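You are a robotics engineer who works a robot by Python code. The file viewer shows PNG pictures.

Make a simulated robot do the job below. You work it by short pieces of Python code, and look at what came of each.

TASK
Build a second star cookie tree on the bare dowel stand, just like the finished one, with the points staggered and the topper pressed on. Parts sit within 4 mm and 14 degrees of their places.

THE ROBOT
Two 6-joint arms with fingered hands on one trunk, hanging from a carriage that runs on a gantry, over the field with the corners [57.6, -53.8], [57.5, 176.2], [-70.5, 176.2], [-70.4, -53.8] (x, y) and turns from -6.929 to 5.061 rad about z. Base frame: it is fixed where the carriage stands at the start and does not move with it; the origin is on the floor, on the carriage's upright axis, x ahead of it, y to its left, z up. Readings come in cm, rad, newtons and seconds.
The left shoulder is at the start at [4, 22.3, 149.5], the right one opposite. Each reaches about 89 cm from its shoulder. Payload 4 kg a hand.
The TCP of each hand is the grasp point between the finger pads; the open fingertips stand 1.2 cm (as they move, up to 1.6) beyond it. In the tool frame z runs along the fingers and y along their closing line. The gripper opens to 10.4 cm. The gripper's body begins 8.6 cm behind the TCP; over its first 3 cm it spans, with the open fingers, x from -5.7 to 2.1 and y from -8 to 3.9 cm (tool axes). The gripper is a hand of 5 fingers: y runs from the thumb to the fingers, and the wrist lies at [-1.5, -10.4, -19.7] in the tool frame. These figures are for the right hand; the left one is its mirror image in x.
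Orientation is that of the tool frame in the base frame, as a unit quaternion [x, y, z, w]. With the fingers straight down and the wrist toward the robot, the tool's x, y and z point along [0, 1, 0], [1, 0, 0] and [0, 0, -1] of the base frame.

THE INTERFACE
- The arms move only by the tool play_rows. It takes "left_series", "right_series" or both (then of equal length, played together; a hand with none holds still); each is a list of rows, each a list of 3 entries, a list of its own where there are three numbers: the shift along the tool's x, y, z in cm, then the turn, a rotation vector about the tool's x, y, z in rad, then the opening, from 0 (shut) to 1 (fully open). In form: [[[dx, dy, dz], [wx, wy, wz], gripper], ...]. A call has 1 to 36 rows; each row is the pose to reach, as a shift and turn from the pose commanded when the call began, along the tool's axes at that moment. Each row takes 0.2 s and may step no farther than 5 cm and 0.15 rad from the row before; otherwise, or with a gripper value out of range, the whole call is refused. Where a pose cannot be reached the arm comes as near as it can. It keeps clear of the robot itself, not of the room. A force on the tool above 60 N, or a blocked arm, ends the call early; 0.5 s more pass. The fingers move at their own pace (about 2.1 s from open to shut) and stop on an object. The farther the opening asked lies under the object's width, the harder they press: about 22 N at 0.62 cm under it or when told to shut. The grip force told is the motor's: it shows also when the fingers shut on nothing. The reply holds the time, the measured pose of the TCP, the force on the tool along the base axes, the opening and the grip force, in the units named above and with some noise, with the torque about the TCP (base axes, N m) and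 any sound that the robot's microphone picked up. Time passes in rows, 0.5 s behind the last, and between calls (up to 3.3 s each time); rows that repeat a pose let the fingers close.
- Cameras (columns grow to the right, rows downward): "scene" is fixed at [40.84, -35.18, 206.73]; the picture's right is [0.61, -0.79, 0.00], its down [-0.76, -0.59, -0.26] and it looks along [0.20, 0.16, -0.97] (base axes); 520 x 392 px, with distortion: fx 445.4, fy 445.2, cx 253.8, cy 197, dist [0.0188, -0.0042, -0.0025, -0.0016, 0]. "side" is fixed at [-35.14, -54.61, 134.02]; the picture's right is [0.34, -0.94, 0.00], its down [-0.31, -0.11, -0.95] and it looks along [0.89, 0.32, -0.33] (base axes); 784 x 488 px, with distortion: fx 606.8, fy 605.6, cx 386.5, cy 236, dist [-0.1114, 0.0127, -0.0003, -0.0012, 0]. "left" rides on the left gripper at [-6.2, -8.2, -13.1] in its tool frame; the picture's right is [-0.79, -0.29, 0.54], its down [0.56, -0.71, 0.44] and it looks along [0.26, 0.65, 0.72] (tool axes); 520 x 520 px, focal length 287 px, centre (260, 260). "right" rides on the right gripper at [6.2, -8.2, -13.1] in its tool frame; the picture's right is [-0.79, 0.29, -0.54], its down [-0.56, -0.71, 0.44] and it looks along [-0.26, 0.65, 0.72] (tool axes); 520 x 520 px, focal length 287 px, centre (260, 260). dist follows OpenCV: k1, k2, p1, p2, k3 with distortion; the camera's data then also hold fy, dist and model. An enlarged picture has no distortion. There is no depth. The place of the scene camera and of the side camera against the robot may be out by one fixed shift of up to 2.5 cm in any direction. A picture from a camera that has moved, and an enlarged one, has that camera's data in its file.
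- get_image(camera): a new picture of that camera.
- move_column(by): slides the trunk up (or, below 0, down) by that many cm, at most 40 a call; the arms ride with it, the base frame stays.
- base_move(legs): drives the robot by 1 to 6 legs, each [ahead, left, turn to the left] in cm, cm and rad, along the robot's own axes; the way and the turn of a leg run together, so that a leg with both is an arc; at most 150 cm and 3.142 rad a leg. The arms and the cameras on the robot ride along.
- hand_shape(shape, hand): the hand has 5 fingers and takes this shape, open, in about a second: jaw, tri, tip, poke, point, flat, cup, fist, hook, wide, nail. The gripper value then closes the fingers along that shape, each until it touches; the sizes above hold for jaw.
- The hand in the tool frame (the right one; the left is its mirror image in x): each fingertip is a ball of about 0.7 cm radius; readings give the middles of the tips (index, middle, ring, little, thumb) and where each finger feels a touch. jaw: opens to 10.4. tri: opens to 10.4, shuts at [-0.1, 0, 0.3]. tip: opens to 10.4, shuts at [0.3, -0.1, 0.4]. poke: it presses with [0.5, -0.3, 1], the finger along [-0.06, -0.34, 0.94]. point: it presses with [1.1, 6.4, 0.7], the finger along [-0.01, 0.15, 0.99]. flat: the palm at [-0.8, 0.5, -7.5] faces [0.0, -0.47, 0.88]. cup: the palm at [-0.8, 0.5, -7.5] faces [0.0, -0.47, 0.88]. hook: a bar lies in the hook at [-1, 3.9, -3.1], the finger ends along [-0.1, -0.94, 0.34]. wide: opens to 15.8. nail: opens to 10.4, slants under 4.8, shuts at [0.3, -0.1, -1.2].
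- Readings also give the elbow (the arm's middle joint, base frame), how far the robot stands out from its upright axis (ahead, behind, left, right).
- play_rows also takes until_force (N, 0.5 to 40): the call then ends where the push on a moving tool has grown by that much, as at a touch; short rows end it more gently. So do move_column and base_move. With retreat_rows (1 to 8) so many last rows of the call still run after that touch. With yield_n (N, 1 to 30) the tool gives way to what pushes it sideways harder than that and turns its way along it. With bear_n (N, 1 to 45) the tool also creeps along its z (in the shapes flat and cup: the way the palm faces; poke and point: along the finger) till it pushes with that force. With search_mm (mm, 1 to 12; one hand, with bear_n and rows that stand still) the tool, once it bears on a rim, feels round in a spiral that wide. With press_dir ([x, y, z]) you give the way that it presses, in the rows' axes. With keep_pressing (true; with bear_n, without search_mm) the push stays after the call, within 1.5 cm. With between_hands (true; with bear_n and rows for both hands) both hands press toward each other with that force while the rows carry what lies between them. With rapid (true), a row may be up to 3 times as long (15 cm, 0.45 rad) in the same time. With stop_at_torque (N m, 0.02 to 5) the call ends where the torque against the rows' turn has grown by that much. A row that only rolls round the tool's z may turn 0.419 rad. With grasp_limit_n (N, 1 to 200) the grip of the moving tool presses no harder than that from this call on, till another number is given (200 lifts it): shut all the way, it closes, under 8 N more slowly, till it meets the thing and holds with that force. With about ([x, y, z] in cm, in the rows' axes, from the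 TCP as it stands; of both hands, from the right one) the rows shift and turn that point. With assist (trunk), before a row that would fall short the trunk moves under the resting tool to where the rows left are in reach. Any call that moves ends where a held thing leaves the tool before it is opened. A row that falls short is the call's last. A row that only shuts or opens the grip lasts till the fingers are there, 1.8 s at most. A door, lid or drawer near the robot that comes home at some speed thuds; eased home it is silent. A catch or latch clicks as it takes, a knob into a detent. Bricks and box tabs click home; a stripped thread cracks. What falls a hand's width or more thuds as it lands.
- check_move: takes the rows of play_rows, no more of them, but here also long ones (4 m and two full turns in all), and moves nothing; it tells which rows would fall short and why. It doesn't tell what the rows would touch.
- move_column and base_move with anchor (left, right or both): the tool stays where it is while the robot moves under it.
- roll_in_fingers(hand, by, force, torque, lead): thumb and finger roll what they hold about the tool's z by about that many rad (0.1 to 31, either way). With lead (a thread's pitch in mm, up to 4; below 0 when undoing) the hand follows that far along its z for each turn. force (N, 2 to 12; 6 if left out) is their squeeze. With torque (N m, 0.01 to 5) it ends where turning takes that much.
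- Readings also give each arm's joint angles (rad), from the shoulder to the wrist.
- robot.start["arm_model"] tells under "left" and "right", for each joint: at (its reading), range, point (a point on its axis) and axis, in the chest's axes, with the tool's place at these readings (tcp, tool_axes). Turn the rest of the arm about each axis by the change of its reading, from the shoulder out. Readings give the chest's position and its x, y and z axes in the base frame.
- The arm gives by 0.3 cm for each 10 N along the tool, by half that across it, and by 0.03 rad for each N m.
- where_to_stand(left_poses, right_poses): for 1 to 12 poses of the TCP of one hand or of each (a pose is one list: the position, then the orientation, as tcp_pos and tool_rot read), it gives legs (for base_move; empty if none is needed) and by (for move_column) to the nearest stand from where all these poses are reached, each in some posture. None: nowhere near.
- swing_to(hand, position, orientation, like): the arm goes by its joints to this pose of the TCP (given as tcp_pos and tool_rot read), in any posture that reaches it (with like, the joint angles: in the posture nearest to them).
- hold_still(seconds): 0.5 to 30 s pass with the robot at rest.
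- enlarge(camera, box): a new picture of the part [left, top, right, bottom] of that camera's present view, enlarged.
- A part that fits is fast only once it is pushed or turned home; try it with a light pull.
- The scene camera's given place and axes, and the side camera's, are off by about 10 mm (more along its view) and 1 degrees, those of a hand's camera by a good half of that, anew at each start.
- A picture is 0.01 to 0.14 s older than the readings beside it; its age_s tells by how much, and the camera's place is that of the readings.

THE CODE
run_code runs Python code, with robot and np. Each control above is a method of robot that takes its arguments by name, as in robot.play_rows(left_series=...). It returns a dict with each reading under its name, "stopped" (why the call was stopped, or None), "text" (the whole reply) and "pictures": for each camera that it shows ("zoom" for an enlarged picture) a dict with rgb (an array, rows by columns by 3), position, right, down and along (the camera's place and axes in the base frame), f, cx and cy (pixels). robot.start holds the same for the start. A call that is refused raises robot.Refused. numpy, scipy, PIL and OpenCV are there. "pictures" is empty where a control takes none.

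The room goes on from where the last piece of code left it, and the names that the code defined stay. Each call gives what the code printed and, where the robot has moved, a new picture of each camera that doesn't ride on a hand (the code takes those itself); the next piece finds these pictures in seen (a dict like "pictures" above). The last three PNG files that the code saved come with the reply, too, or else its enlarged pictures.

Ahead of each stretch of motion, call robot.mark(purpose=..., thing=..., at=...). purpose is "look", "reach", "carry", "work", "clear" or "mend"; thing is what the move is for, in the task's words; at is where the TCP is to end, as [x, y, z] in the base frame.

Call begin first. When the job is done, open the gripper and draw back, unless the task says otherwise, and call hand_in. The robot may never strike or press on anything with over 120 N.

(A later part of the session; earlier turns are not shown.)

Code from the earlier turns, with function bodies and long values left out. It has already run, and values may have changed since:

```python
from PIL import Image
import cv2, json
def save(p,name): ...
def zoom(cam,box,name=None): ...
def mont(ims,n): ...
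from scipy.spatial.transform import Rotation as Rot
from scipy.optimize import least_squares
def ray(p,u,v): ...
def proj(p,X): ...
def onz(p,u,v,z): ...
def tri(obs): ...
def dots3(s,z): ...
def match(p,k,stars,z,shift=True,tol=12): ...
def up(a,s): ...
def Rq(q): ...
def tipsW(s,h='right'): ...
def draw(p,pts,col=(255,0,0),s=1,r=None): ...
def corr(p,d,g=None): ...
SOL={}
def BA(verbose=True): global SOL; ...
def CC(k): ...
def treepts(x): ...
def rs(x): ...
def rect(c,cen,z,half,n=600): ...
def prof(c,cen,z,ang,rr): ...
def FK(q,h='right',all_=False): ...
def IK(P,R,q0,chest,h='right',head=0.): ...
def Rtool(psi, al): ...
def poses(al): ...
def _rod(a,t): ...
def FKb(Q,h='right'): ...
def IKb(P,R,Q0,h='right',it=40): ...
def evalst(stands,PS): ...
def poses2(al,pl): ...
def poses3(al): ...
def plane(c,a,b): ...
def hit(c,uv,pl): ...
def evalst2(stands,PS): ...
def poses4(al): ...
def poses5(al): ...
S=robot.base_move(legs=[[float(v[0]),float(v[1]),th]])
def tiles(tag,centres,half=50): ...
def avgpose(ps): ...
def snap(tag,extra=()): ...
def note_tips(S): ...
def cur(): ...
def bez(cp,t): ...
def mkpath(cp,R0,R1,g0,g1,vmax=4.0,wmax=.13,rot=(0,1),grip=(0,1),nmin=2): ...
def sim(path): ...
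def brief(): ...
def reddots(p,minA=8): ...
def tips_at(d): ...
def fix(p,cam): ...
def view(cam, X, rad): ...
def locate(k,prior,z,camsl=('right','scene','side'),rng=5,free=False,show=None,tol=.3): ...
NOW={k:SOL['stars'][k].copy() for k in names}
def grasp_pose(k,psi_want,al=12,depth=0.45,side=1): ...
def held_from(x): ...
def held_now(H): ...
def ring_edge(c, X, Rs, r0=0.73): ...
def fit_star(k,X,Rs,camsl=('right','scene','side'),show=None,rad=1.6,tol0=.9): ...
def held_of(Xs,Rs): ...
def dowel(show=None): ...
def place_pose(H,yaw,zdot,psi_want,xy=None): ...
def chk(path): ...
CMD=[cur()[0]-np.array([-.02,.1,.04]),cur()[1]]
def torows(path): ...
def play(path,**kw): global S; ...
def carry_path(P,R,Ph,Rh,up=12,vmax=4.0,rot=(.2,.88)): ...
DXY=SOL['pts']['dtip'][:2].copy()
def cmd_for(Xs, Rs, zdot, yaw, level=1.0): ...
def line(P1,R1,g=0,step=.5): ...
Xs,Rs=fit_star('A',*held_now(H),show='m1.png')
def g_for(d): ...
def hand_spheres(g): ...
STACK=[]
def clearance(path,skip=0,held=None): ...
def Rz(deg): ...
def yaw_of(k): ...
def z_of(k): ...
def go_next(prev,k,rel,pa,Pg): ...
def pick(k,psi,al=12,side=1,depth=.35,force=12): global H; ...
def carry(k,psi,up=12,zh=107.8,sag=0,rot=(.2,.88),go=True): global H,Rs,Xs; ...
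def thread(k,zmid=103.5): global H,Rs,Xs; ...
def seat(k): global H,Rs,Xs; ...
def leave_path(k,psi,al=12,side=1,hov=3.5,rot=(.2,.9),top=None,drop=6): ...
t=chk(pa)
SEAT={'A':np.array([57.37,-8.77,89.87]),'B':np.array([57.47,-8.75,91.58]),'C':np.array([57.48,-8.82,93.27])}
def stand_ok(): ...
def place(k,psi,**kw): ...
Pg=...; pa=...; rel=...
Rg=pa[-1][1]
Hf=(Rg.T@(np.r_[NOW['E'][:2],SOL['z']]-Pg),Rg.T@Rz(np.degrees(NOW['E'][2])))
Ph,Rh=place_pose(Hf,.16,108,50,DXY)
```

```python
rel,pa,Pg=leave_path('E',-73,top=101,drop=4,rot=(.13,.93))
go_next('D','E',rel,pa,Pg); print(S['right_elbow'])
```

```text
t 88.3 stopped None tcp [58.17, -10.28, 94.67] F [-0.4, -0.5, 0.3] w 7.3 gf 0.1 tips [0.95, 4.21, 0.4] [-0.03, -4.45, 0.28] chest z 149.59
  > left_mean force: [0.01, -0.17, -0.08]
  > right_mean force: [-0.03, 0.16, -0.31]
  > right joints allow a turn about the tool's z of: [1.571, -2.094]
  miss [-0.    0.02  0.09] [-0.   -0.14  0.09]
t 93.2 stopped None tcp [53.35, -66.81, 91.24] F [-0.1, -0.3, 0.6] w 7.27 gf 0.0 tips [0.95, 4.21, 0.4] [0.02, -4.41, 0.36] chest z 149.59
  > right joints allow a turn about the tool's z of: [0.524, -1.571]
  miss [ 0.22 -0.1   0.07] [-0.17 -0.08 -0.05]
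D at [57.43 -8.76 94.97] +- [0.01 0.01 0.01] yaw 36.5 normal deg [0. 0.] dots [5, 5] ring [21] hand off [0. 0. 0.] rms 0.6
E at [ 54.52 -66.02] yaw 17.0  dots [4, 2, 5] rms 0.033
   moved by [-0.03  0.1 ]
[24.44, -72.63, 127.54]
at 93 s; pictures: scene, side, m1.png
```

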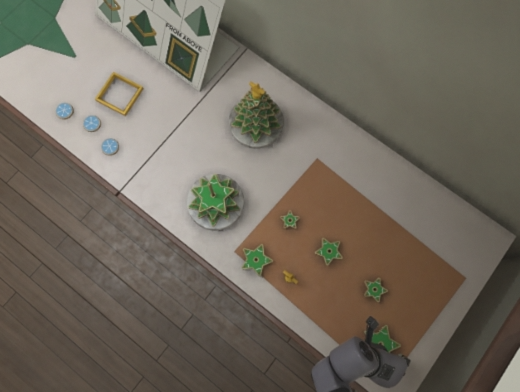

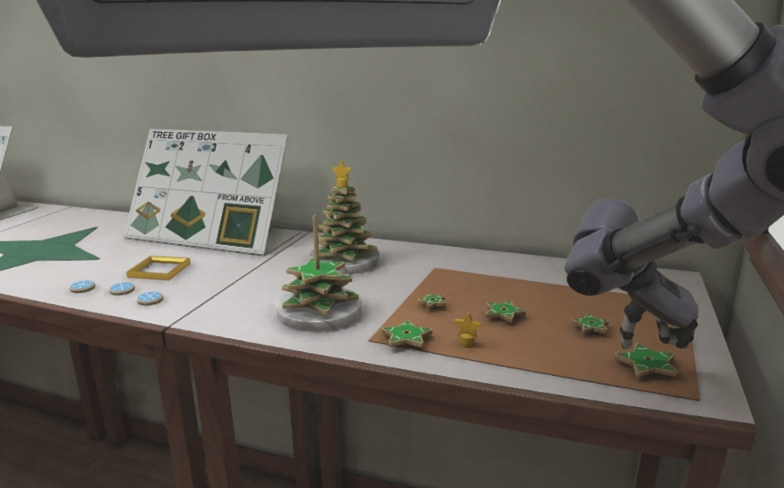

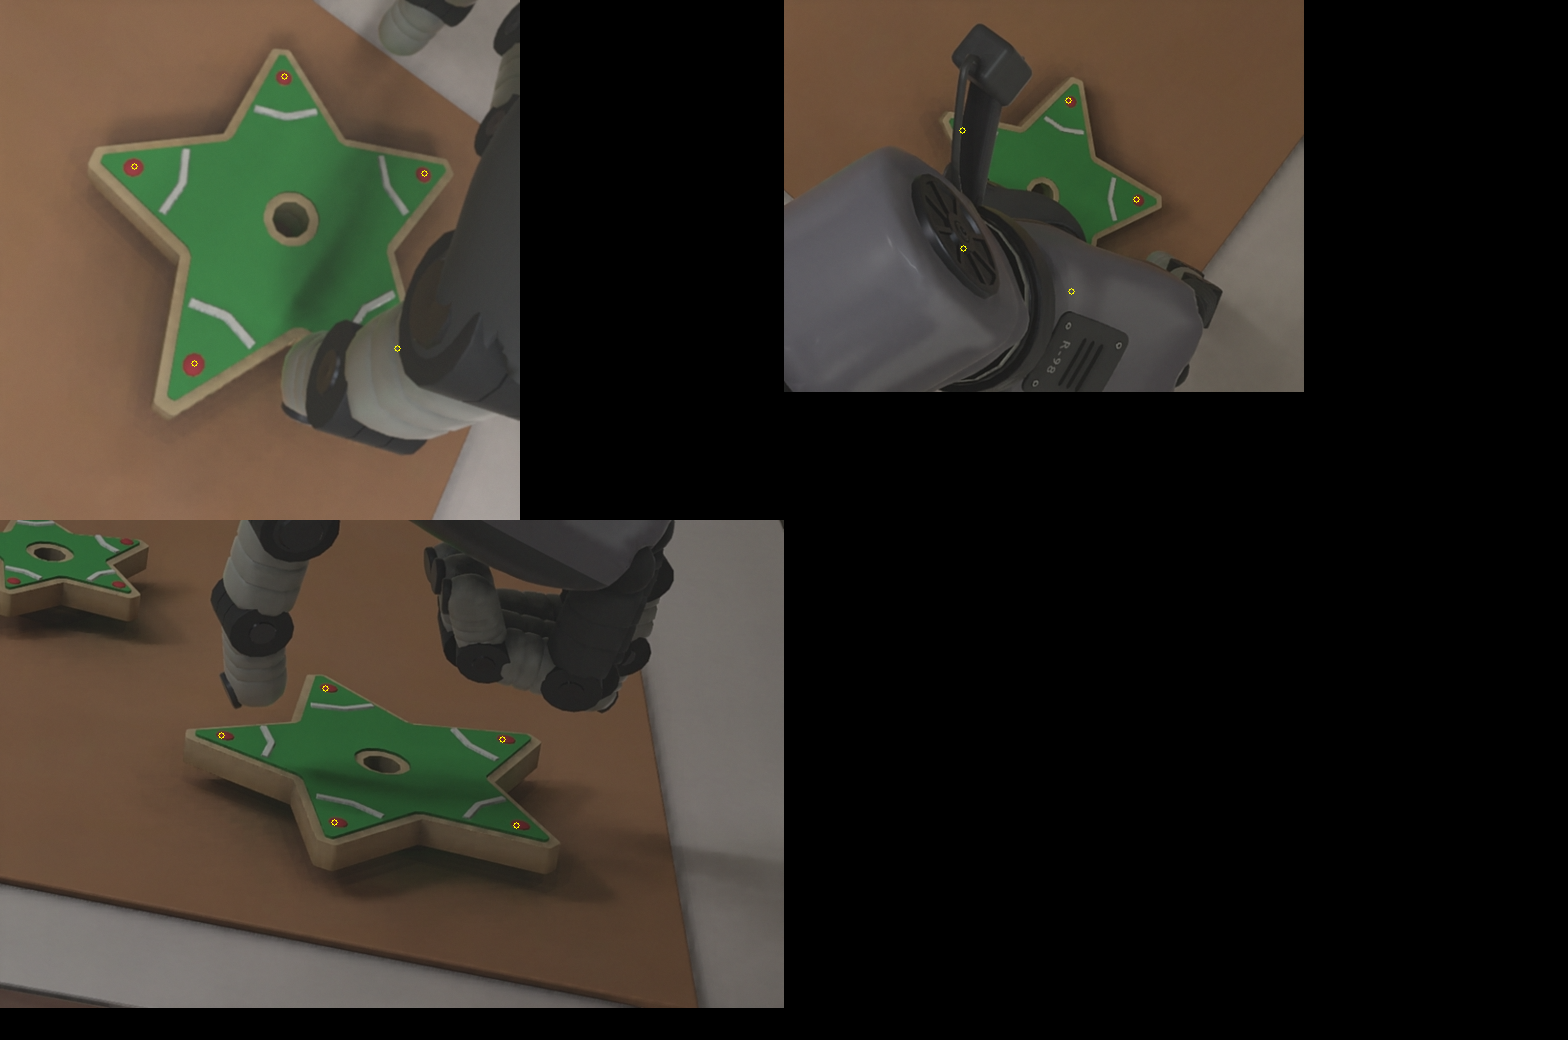

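```python
CMD[0]=CMD[0]+.5*(cur()[0]-CMD[0])
pick('E',-73,depth=.45)
place('E',50,up=10,sag=3,zh=108,rot=(.08,.93))
```

```text
t 95.2 stopped None tcp [52.98, -66.51, 87.78] F [0.8, -0.5, 0.1] w 7.27 gf 0.2 tips [0.95, 4.21, 0.4] [0.02, -4.41, 0.36] chest z 149.59
  > right joints allow a turn about the tool's z of: [0.698, -1.396]
  miss [-0.12  0.1   0.11] [-0.19 -0.09 -0.05]
E at [ 54.38 -66.02] yaw 17.0  dots [3, 3, 2] rms 0.054
t 96.5 stopped None tcp [53.0, -66.5, 87.79] F [-0.7, 0.1, -0.7] w 5.13 gf 11.6 tips [0.76, 3.01, 0.37] [0.05, -3.54, 0.3] chest z 149.59
  > left_mean force: [0.01, 0.1, -0.13]
  > right_mean force: [-0.26, -0.16, -0.21]
  > right_touch: [[0.78, 2.63, 0.39], -, -, -, [0.03, -2.9, 0.31]]
  > right joints allow a turn about the tool's z of: [0.698, -1.396]
  miss [-0.07  0.08  0.09] [-0.13 -0.06 -0.04]
  tips z [87.57 87.52] chord wanted 6.83 is 6.59
E at [ 54.54 -65.99  88.01] +- [0.01 0.01 0.02] yaw 16.2 normal deg [0.1 0.7] dots [3, 2, 2] ring [24, 17] hand off [ 0.19 -0.14  0.05] rms 0.3
rows 28 err 0.00 margin 0.34 sv 7.0 elbow y -72.6 max dq 0.17
clearance {'dowel': 1.2, 'model': 16.2, 'sill': 12.0, 'topper': 9.4, 'stack': 11.2}
every row is in reach
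t 102.5 stopped None tcp [58.78, -9.66, 107.78] F [0.1, 0.1, -0.7] w 4.81 gf 11.9 tips [0.76, 3.01, 0.37] [0.0, -3.29, 0.33] chest z 149.59
  > right_touch: [[0.65, 2.54, 0.39], -, -, -, [-0.04, -2.77, 0.26]]
  > right joints allow a turn about the tool's z of: [2.443, -1.745]
  miss [ 0.  -0.   0.1] [-0.11  0.24  0.02]
E at [ 57.3   -8.88 108.04] +- [0.01 0.02 0.03] yaw 0.3 normal deg [ 0.5 -0. ] dots [4, 2, 1] ring [24, 24] hand off [-0.04 -0.    0.02] rms 0.2
dowel edges in side view [[-0.37, 0.38], [-0.38, 0.39], [-1.2, 0.38], [-0.36, 0.36], [-1.2, 0.02]]
off axis [-0.15 -0.12] [ 1.62258245 -0.45147837  0.18613432]
stand check [0.01 0.01 0.01 0.02 0.02 0.02 0.02]
t 105.3 stopped None tcp [58.95, -9.61, 103.3] F [0.3, -0.2, 0.9] w 4.81 gf 11.6 tips [0.76, 3.01, 0.37] [0.0, -3.29, 0.33] chest z 149.59
  > right_touch: [[0.7, 2.63, 0.44], -, -, -, [0.01, -2.79, 0.28]]
  > right joints allow a turn about the tool's z of: [2.269, -1.571]
  miss [ 0.02 -0.06  0.04] [0.37 0.08 0.15]
E at [ 57.5   -8.81 103.49] +- [0.01 0.01 0.02] yaw 0.2 normal deg [-0.2 -0.2] dots [4, 2, 3] ring [21, 23] hand off [-0.01  0.1  -0.04] rms 0.8
off axis [ 0.05 -0.04] slip [-0.02  0.04  0.05]
t 108.5 stopped None tcp [58.71, -9.49, 96.42] F [-0.5, -0.8, 0.0] w 4.75 gf 12.3 tips [0.76, 3.01, 0.37] [-0.14, -3.45, 0.32] chest z 149.59
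  > right_touch: [[0.72, 2.62, 0.4], -, -, -, [-0.07, -2.94, 0.25]]
  > right joints allow a turn about the tool's z of: [1.92, -1.047]
  miss [-0.17  0.03 -0.01] [ 0.43 -0.07  0.11]
E at [57.39 -8.78 96.68] +- [0.01 0.01 0.02] yaw 0.7 normal deg [-0.4  0. ] dots [4, 2, 3] ring [19, 19] hand off [-0.1  -0.04  0.05] rms 0.4
off axis [-0.06 -0.01] above seat -0.02
dowel edges in side view [[-0.37, 0.41], [-0.37, 0.4], [-1.11, 0.4], None, [-1.2, -0.04]]
at 108 s; pictures: scene, side, m1.png, m2.png
```

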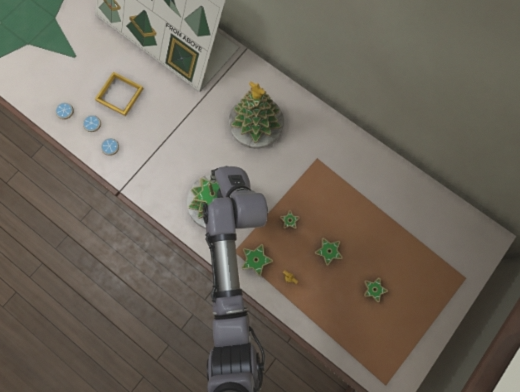

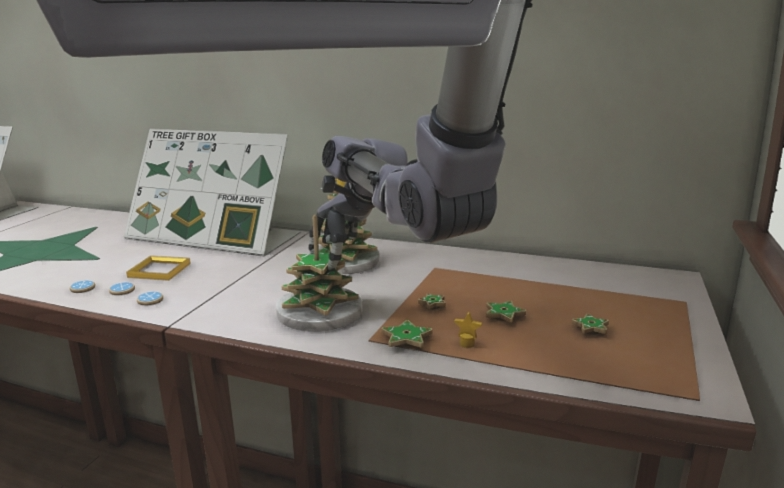

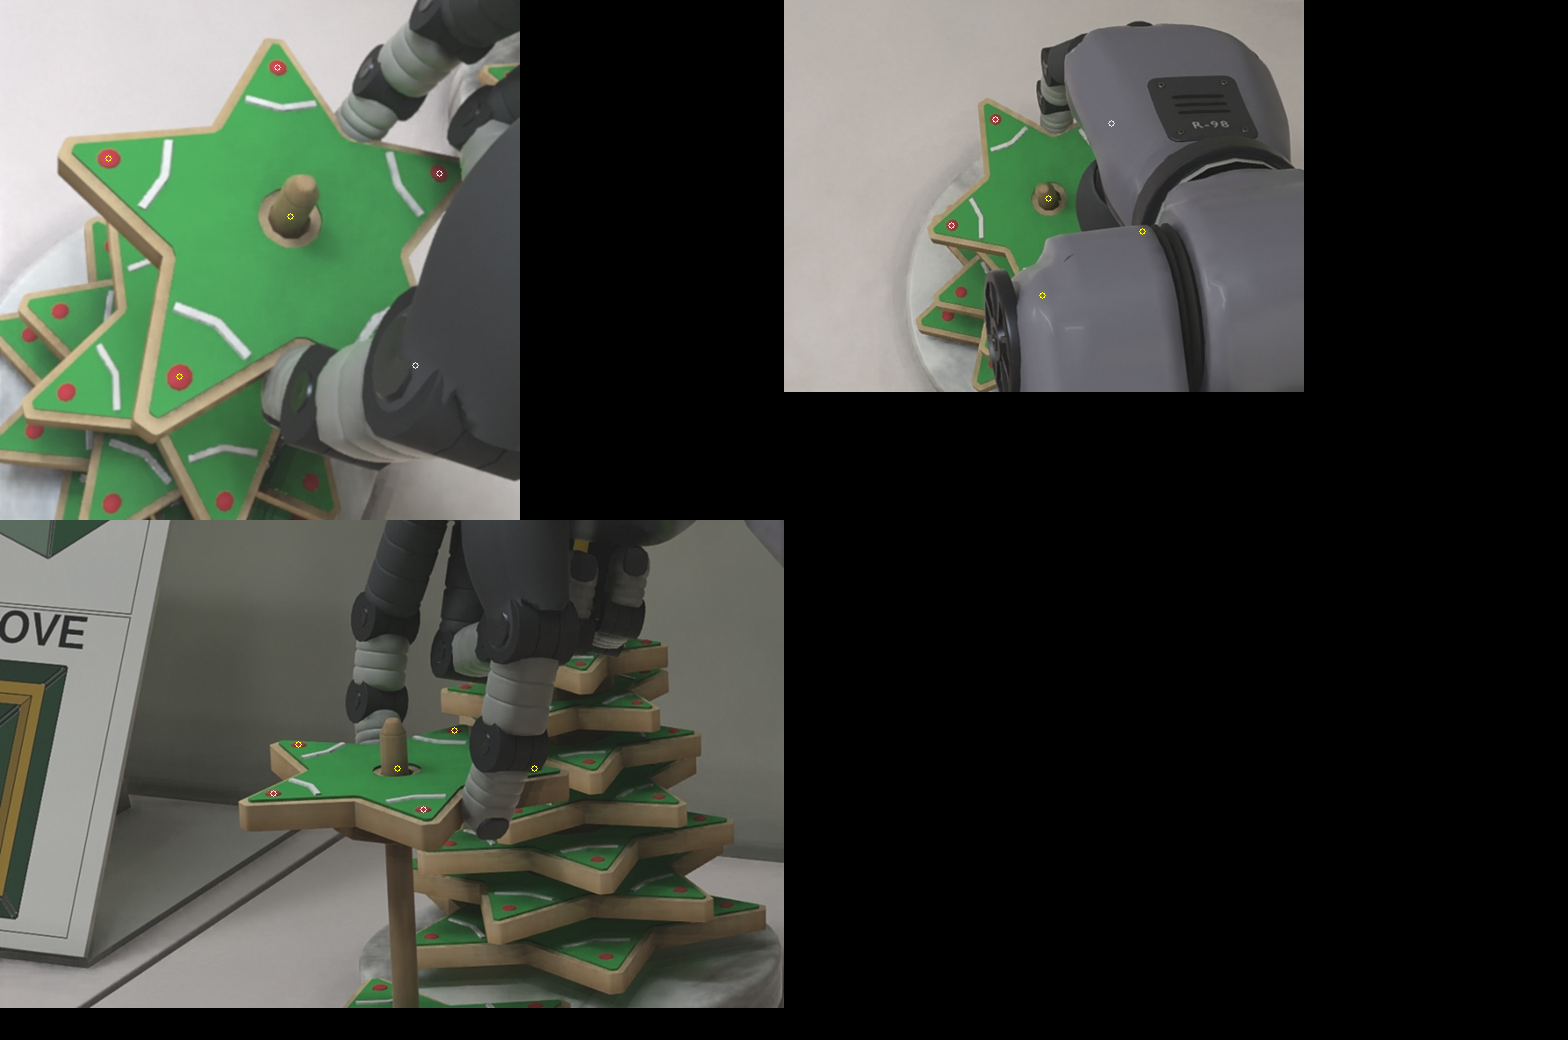

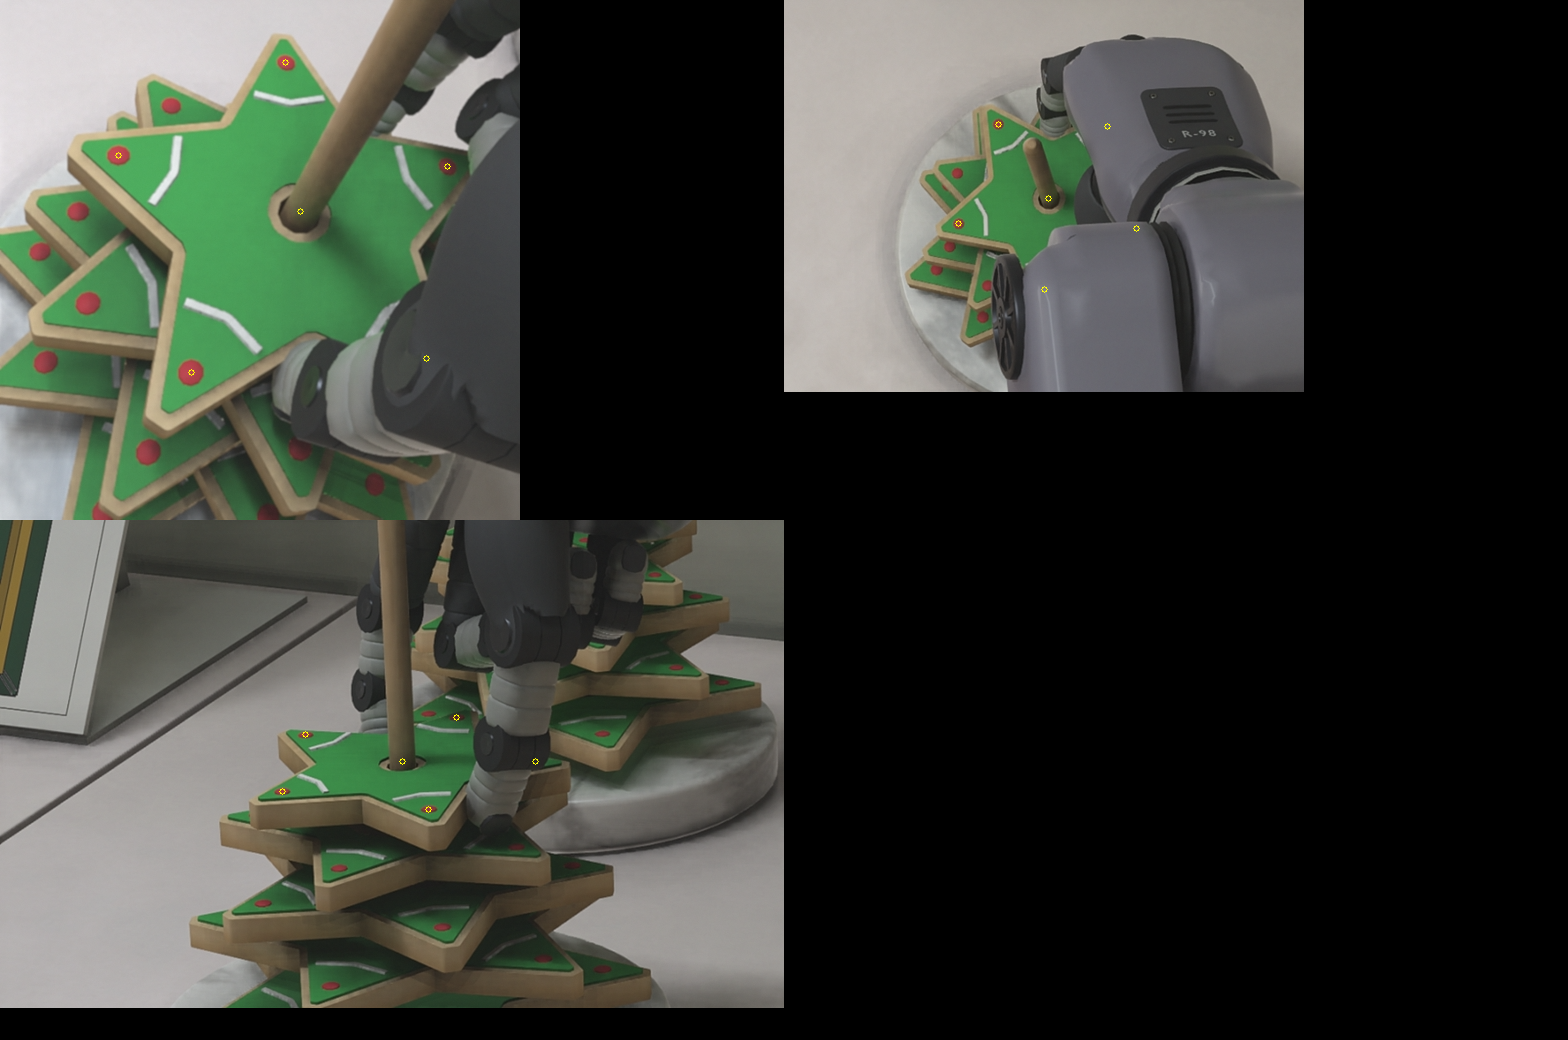

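```python
STACK.append('E')
for ps in (-2,70,-74):
    rel,pa,Pg=leave_path('F',ps,top=99,drop=7); Rg=pa[-1][1]; dn=[(Pg+[0,0,h],Rg,pa[-1][2]) for h in (2,1,0)]
    print(ps); sim(pa+dn); clearance(pa+dn,skip=2); print(chk(pa+dn))
```

```text
-2
rows 18 err 0.00 margin 0.42 sv 9.8 elbow y -51.0 max dq 0.15
clearance {'dowel': 2.6, 'model': 14.5, 'sill': 44.8, 'topper': -0.8, 'stack': 1.6}
every row is in reach
70
rows 12 err 0.00 margin 0.49 sv 10.0 elbow y -57.6 max dq 0.10
clearance {'dowel': 2.7, 'model': 16.5, 'sill': 38.2, 'topper': 2.4, 'stack': 1.7}
every row is in reach
-74
rows 37 err 0.00 margin 0.22 sv 11.6 elbow y -43.6 max dq 0.14
clearance {'dowel': 2.3, 'model': 13.9, 'sill': 49.7, 'topper': 2.9, 'stack': -0.3}
Traceback (most recent call last):
  File "code50", line 5, in <module>
    print(ps); sim(pa+dn); clearance(pa+dn,skip=2); print(chk(pa+dn))
                                                          ~~~^^^^^^^
  File "code31", line 3, in chk
    t=robot.check_move(right_series=torows(path))['text'].split('\n')[0]; return t
      ~~~~~~~~~~~~~~~~^^^^^^^^^^^^^^^^^^^^^^^^^^^
Refused: the rows must be a list of 1 to 36 entries
at 108 s; pictures: scene, side
```

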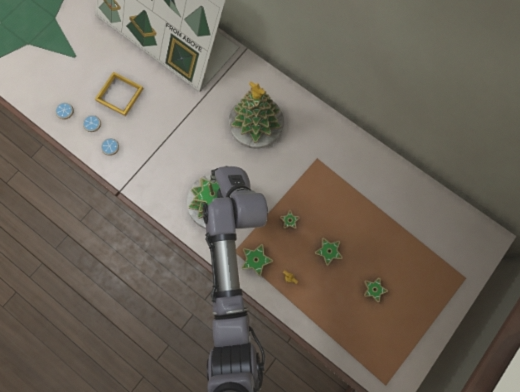

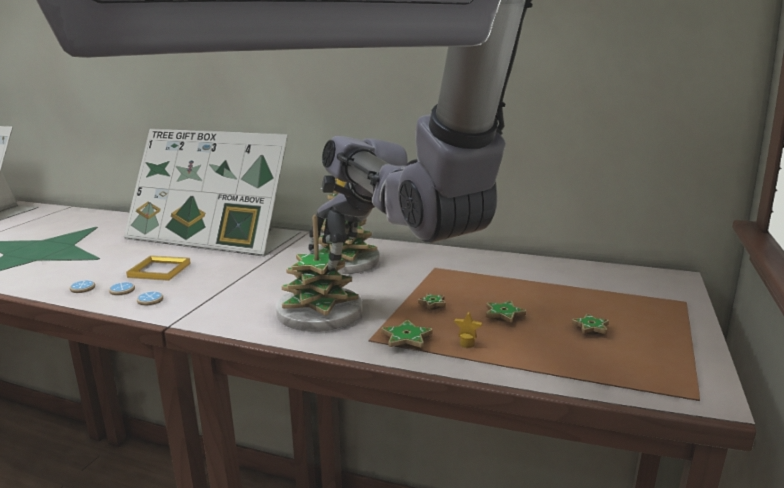

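```python
rel,pa,Pg=leave_path('F',70,top=99,drop=7)
go_next('E','F',rel,pa,Pg)
Rg=pa[-1][1]; Hf=(Rg.T@(np.r_[NOW['F'][:2],SOL['z']]-Pg),Rg.T@Rz(np.degrees(NOW['F'][2])))
for ps in (86,14):
    Ph,Rh=place_pose(Hf,36.16,108,ps,DXY); Pe,Re=place_pose(Hf,36.16,z_of('F'),ps,DXY)
    pb=carry_path(Pg,Rg,Ph,Rh,up=19); sim([(Pg,Rg,0)]+pb+[(Pe,Re,0)]); clearance(pb,skip=1,held=(Hf,'F',.45)); print(chk(pb+[(Pe,Re,0)]))
```

```text
t 110.2 stopped None tcp [58.71, -9.49, 96.42] F [0.1, -0.1, 0.5] w 6.84 gf 0.1 tips [0.94, 4.02, 0.43] [-0.03, -4.17, 0.28] chest z 149.59
  > left_mean force: [0.01, -0.03, -0.01]
  > right_mean force: [-0.18, 0.2, 0.1]
  > right joints allow a turn about the tool's z of: [1.92, -1.047]
  miss [-0.13  0.03 -0.01] [ 0.3  -0.05  0.07]
t 112.4 stopped None tcp [53.14, -28.05, 91.22] F [-0.3, -0.1, 0.2] w 6.67 gf 0.1 tips [0.83, 3.88, 0.51] [0.01, -4.14, 0.31] chest z 149.59
  > right joints allow a turn about the tool's z of: [3.491, -2.443]
  miss [-0.06 -0.13  0.06] [-0.06  0.22 -0.23]
E at [57.39 -8.79 96.66] +- [0.01 0.01 0.01] yaw 0.5 normal deg [-0. -0.] dots [5, 5] ring [21] hand off [0. 0. 0.] rms 0.6
F at [ 51.81 -27.57] yaw 15.8  dots [4, 3, 5] rms 0.016
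   moved by [0.07 0.02]
rows 16 err 0.00 margin 0.39 sv 9.0 elbow y -57.7 max dq 0.30
clearance {'dowel': 1.2, 'model': 14.4, 'sill': 38.6, 'topper': 3.7, 'stack': 6.2}
every row is in reach
rows 16 err 0.00 margin 0.27 sv 10.0 elbow y -57.8 max dq 0.29
clearance {'dowel': 1.2, 'model': 18.2, 'sill': 38.5, 'topper': 3.7, 'stack': 6.2}
every row is in reach
at 112 s; pictures: scene, side, m1.png
```

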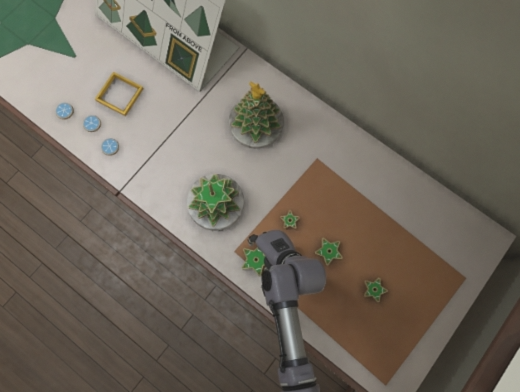

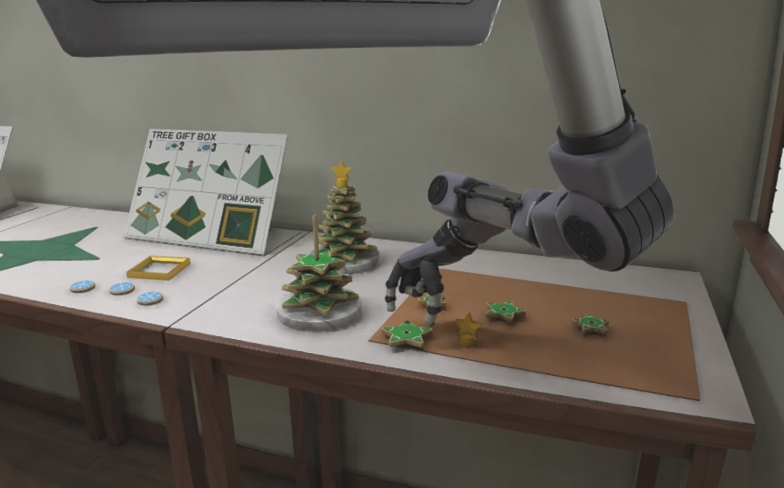

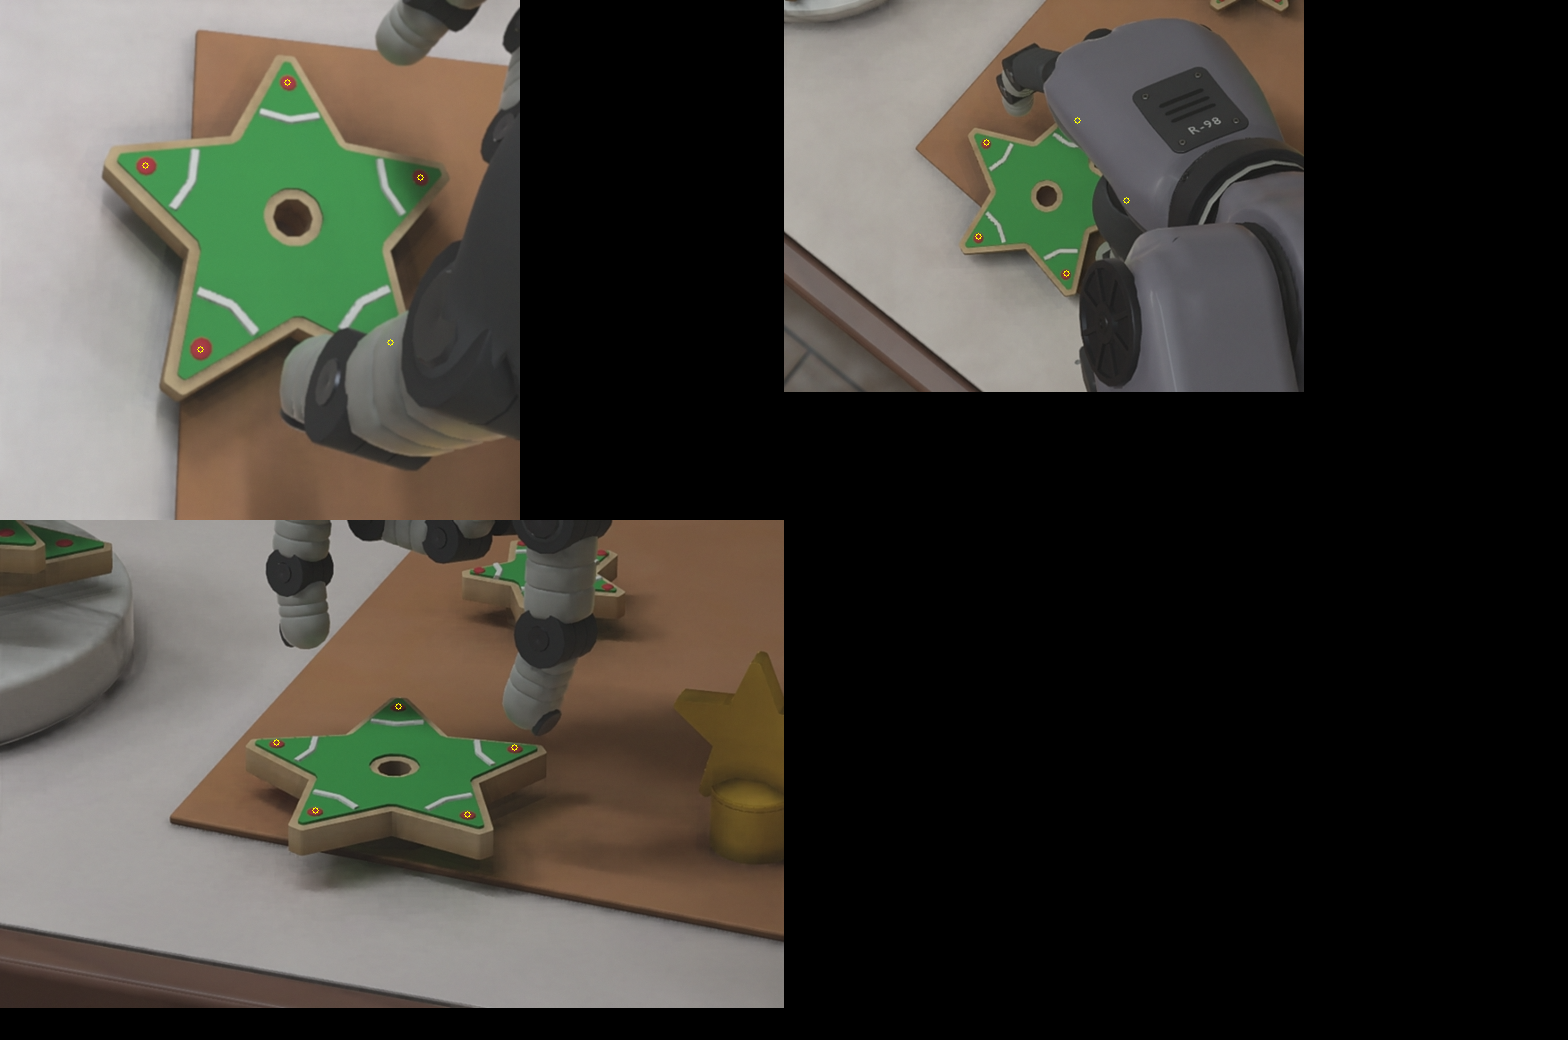

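```python
SEAT.update({'D':np.array([57.43,-8.76,94.97]),'E':np.array([57.39,-8.79,96.66])})
SYAW={'A':-.1,'B':36.2,'C':.5,'D':36.5,'E':.5}
def fit_star(k,X,Rs,camsl=('right','scene','side'),show=None,rad=1.6,tol0=.9):
    r=SOL['stars'][k][3]; L=dots3([0,0,0,r],0)
    cs=[view(c,X,r+rad+(1.5 if c=='right' and X[2]>90 else 0)) for c in camsl]; ds=[reddots(c)[:,:2]+.5 for c in cs]
    LM=np.concatenate([dots3([*SEAT[j][:2],np.radians(SYAW[j]),SOL['stars'][j][3]],SEAT[j][2]) for j in SYAW if j!=k])
    P0,_=cur(); x=np.zeros(13); x[12]=.73
    def pose(x): return X+x[:3],Rot.from_rotvec(x[3:6]).as_matrix()@Rs
    def cam(i,x):
        c=cs[i]
        if camsl[i]!='right': return c
        q=dict(c); Rr=Rot.from_rotvec(x[9:12]).as_matrix(); q['position']=P0+x[6:9]+Rr@(c['position']-P0)
        for a in ('right','down','along'): q[a]=Rr@c[a]
        return q
    for it,tol in enumerate((tol0,.5,.25,.15)):
        Xs,R_=pose(x); W_=Xs+L@R_.T; M=[]; E={}; ML=[]
        for i in range(len(cs)):
            c=cam(i,x)
            if not len(ds[i]): continue
            used=set()
            for j in range(5):
                D=np.linalg.norm(ds[i]-proj(c,W_[j]),axis=1)*((W_[j]-c['position'])@c['along'])/c['f']
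                if D.min()<(tol if camsl[i]!='side' else min(tol,.5)): M.append((i,j,ds[i][D.argmin()])); used.add(D.argmin())
            if camsl[i]=='right' and it>=1 and X[2]>90:
                for n_,uv in enumerate(ds[i]):
                    if n_ in used: continue
                    D=np.linalg.norm(proj(c,LM)-uv,axis=1)*((LM-c['position'])@c['along'])/c['f']
                    if D.min()<min(tol,.3): ML.append((i,LM[D.argmin()],uv))
            if it>=2 and camsl[i]!='side': E[i]=ring_edge(c,Xs,R_)
        def rs(x):
            Xs,R_=pose(x); W_=Xs+L@R_.T; out=[]; C=[cam(i,x) for i in range(len(cs))]
            for i,j,uv in M:
                c=C[i]; out+=list((proj(c,W_[j])-uv)*((W_[j]-c['position'])@c['along'])/c['f']/(.012 if camsl[i]=='right' else .02))
            for i,Y,uv in ML:
                c=C[i]; out+=list((proj(c,Y)-uv)*((Y-c['position'])@c['along'])/c['f']/.03)
            for i,e in E.items():
                if len(e)<10: continue
                c=C[i]; d=np.array([ray(c,*uv) for uv in e]); n=R_[:,2]
                Y=c['position']+d*(((Xs-.07*n-c['position'])@n)/(d@n))[:,None]-(Xs-.07*n)
                out+=list((np.linalg.norm(Y,axis=1)-x[12])/.06)
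            return np.r_[out,x[:3]/1.,x[3:6]/.15,x[6:9]/.1,x[9:12]/.004,(x[12]-.73)/.03]
        o=least_squares(rs,x,loss='soft_l1',f_scale=2); x=o.x
    Xs,R_=pose(x); sd=np.sqrt(np.diag(np.linalg.inv(o.jac.T@o.jac)))
    n=R_[:,2]; yaw=np.degrees(np.arctan2(R_[1,0],R_[0,0]))
    print(k,'at',np.round(Xs,2),'+-',np.round(sd[:3],2),'yaw %.1f'%((yaw+18)%72-18),'normal deg',np.round(np.degrees(n[:2]),1),'dots',[sum(m[0]==i for m in M) for i in range(len(cs))],'marks',len(ML),'ring',[len(e) for e in E.values()],'hand off',np.round(x[6:9],2),'rms %.1f'%np.sqrt((o.fun**2).mean()))
    if show: Image.fromarray(mont([cv2.copyMakeBorder(draw(cam(i,x),list(Xs+L@R_.T)+[Xs],col=(255,255,0)),0,520-cc['rgb'].shape[0],0,784-cc['rgb'].shape[1],0) for i,cc in enumerate(cs)],2)).save(show)
    return Xs,R_
pick('F',70,depth=.45)
place('F',86,up=19,sag=2.5,zh=108)
```

```text
t 114.3 stopped None tcp [53.24, -27.95, 87.68] F [0.0, -0.7, -0.2] w 6.67 gf 0.0 tips [0.83, 3.88, 0.51] [0.01, -4.14, 0.31] chest z 149.59
  > right joints allow a turn about the tool's z of: [3.142, -1.396]
  miss [-0.03 -0.05  0.02] [-0.09  0.23 -0.26]
F at [ 51.84 -27.53] yaw 15.9  dots [4, 3, 4] rms 0.025
t 116.0 stopped None tcp [53.21, -27.98, 87.66] F [-0.2, -0.6, -0.1] w 4.23 gf 12.1 tips [0.82, 2.56, 0.42] [-0.04, -3.2, 0.24] chest z 149.59
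  > left_mean force: [0.06, -0.26, 0.08]
  > right_mean force: [-0.06, 0.06, 0.12]
  > right_touch: [[0.63, 2.2, 0.37], -, -, -, [-0.18, -2.7, 0.32]]
  > right joints allow a turn about the tool's z of: [3.142, -1.396]
  miss [-0.05 -0.07 -0.01] [-0.06  0.16 -0.18]
  tips z [87.38 87.46] chord wanted 6.24 is 5.83
F at [ 51.8  -27.67  88.  ] +- [0.01 0.01 0.01] yaw 17.4 normal deg [-0.2 -0.2] dots [4, 3, 4] marks 0 ring [24, 24] hand off [-0.12 -0.08  0.02] rms 0.2
rows 14 err 0.00 margin 0.39 sv 10.3 elbow y -57.7 max dq 0.13
clearance {'dowel': 1.2, 'model': 14.1, 'sill': 38.5, 'topper': 3.2, 'stack': 6.3}
every row is in reach
t 119.3 stopped None tcp [58.78, -8.54, 107.82] F [0.2, -0.4, 0.0] w 4.27 gf 12.2 tips [0.72, 2.4, 0.47] [0.02, -3.16, 0.24] chest z 149.59
  > right_touch: [[0.75, 2.28, 0.45], -, -, -, [0.08, -2.72, 0.37]]
  > right joints allow a turn about the tool's z of: [2.618, -0.873]
  miss [-0.08  0.07  0.23] [-0.25 -0.1   0.01]
F at [ 57.22  -8.83 107.99] +- [0.01 0.01 0.02] yaw 34.8 normal deg [ 1.1 -0.4] dots [4, 4, 2] marks 9 ring [24, 24] hand off [-0.12 -0.1   0.04] rms 0.3
dowel edges in side view [[-0.38, 0.39], [-0.37, 0.39], [-1.2, 0.38], None, [-1.2, -0.02]]
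off axis [-0.23 -0.07] [ 1.49212045 -0.52681327  0.21975351]
stand check [0.01 0.02 0.02 0.02 0.03 0.03 0.03]
t 121.8 stopped None tcp [59.08, -8.39, 103.21] F [0.4, 0.1, -0.3] w 4.27 gf 11.7 tips [0.72, 2.4, 0.47] [0.02, -3.16, 0.24] chest z 149.59
  > right_touch: [[0.72, 2.23, 0.38], -, -, -, [-0.02, -2.66, 0.29]]
  > right joints allow a turn about the tool's z of: [2.443, -0.698]
  miss [ 0.08  0.05 -0.14] [-0.01 -0.2   0.15]
F at [ 57.44  -8.79 103.46] +- [0.01 0.01 0.02] yaw 36.3 normal deg [-0.1 -0.4] dots [4, 4, 3] marks 10 ring [22, 23] hand off [-0.04 -0.   -0.02] rms 0.7
off axis [-0.01 -0.02] slip [ 0.1  -0.08 -0.09]
t 124.4 stopped None tcp [59.03, -8.44, 98.13] F [1.0, 0.0, 1.3] w 4.18 gf 11.8 tips [0.78, 2.61, 0.39] [-0.16, -3.25, 0.3] chest z 149.59
  > right_touch: [[0.66, 2.18, 0.39], -, -, -, [-0.15, -2.65, 0.32]]
  > right joints allow a turn about the tool's z of: [2.094, -0.349]
  miss [ 0.   -0.03 -0.08] [ 0.04 -0.34  0.09]
F at [57.48 -8.78 98.36] +- [0.01 0.01 0.02] yaw 37.3 normal deg [ 0.1 -0. ] dots [4, 3, 3] marks 10 ring [19, 20] hand off [-0.17  0.06 -0.05] rms 0.4
off axis [ 0.04 -0.01] above seat -0.05
dowel edges in side view [[-0.38, 0.45], [-0.36, 0.44], [-1.2, 0.38], [1.19, 1.2], [-1.2, -0.04]]
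at 124 s; pictures: scene, side, m1.png, m2.png
```

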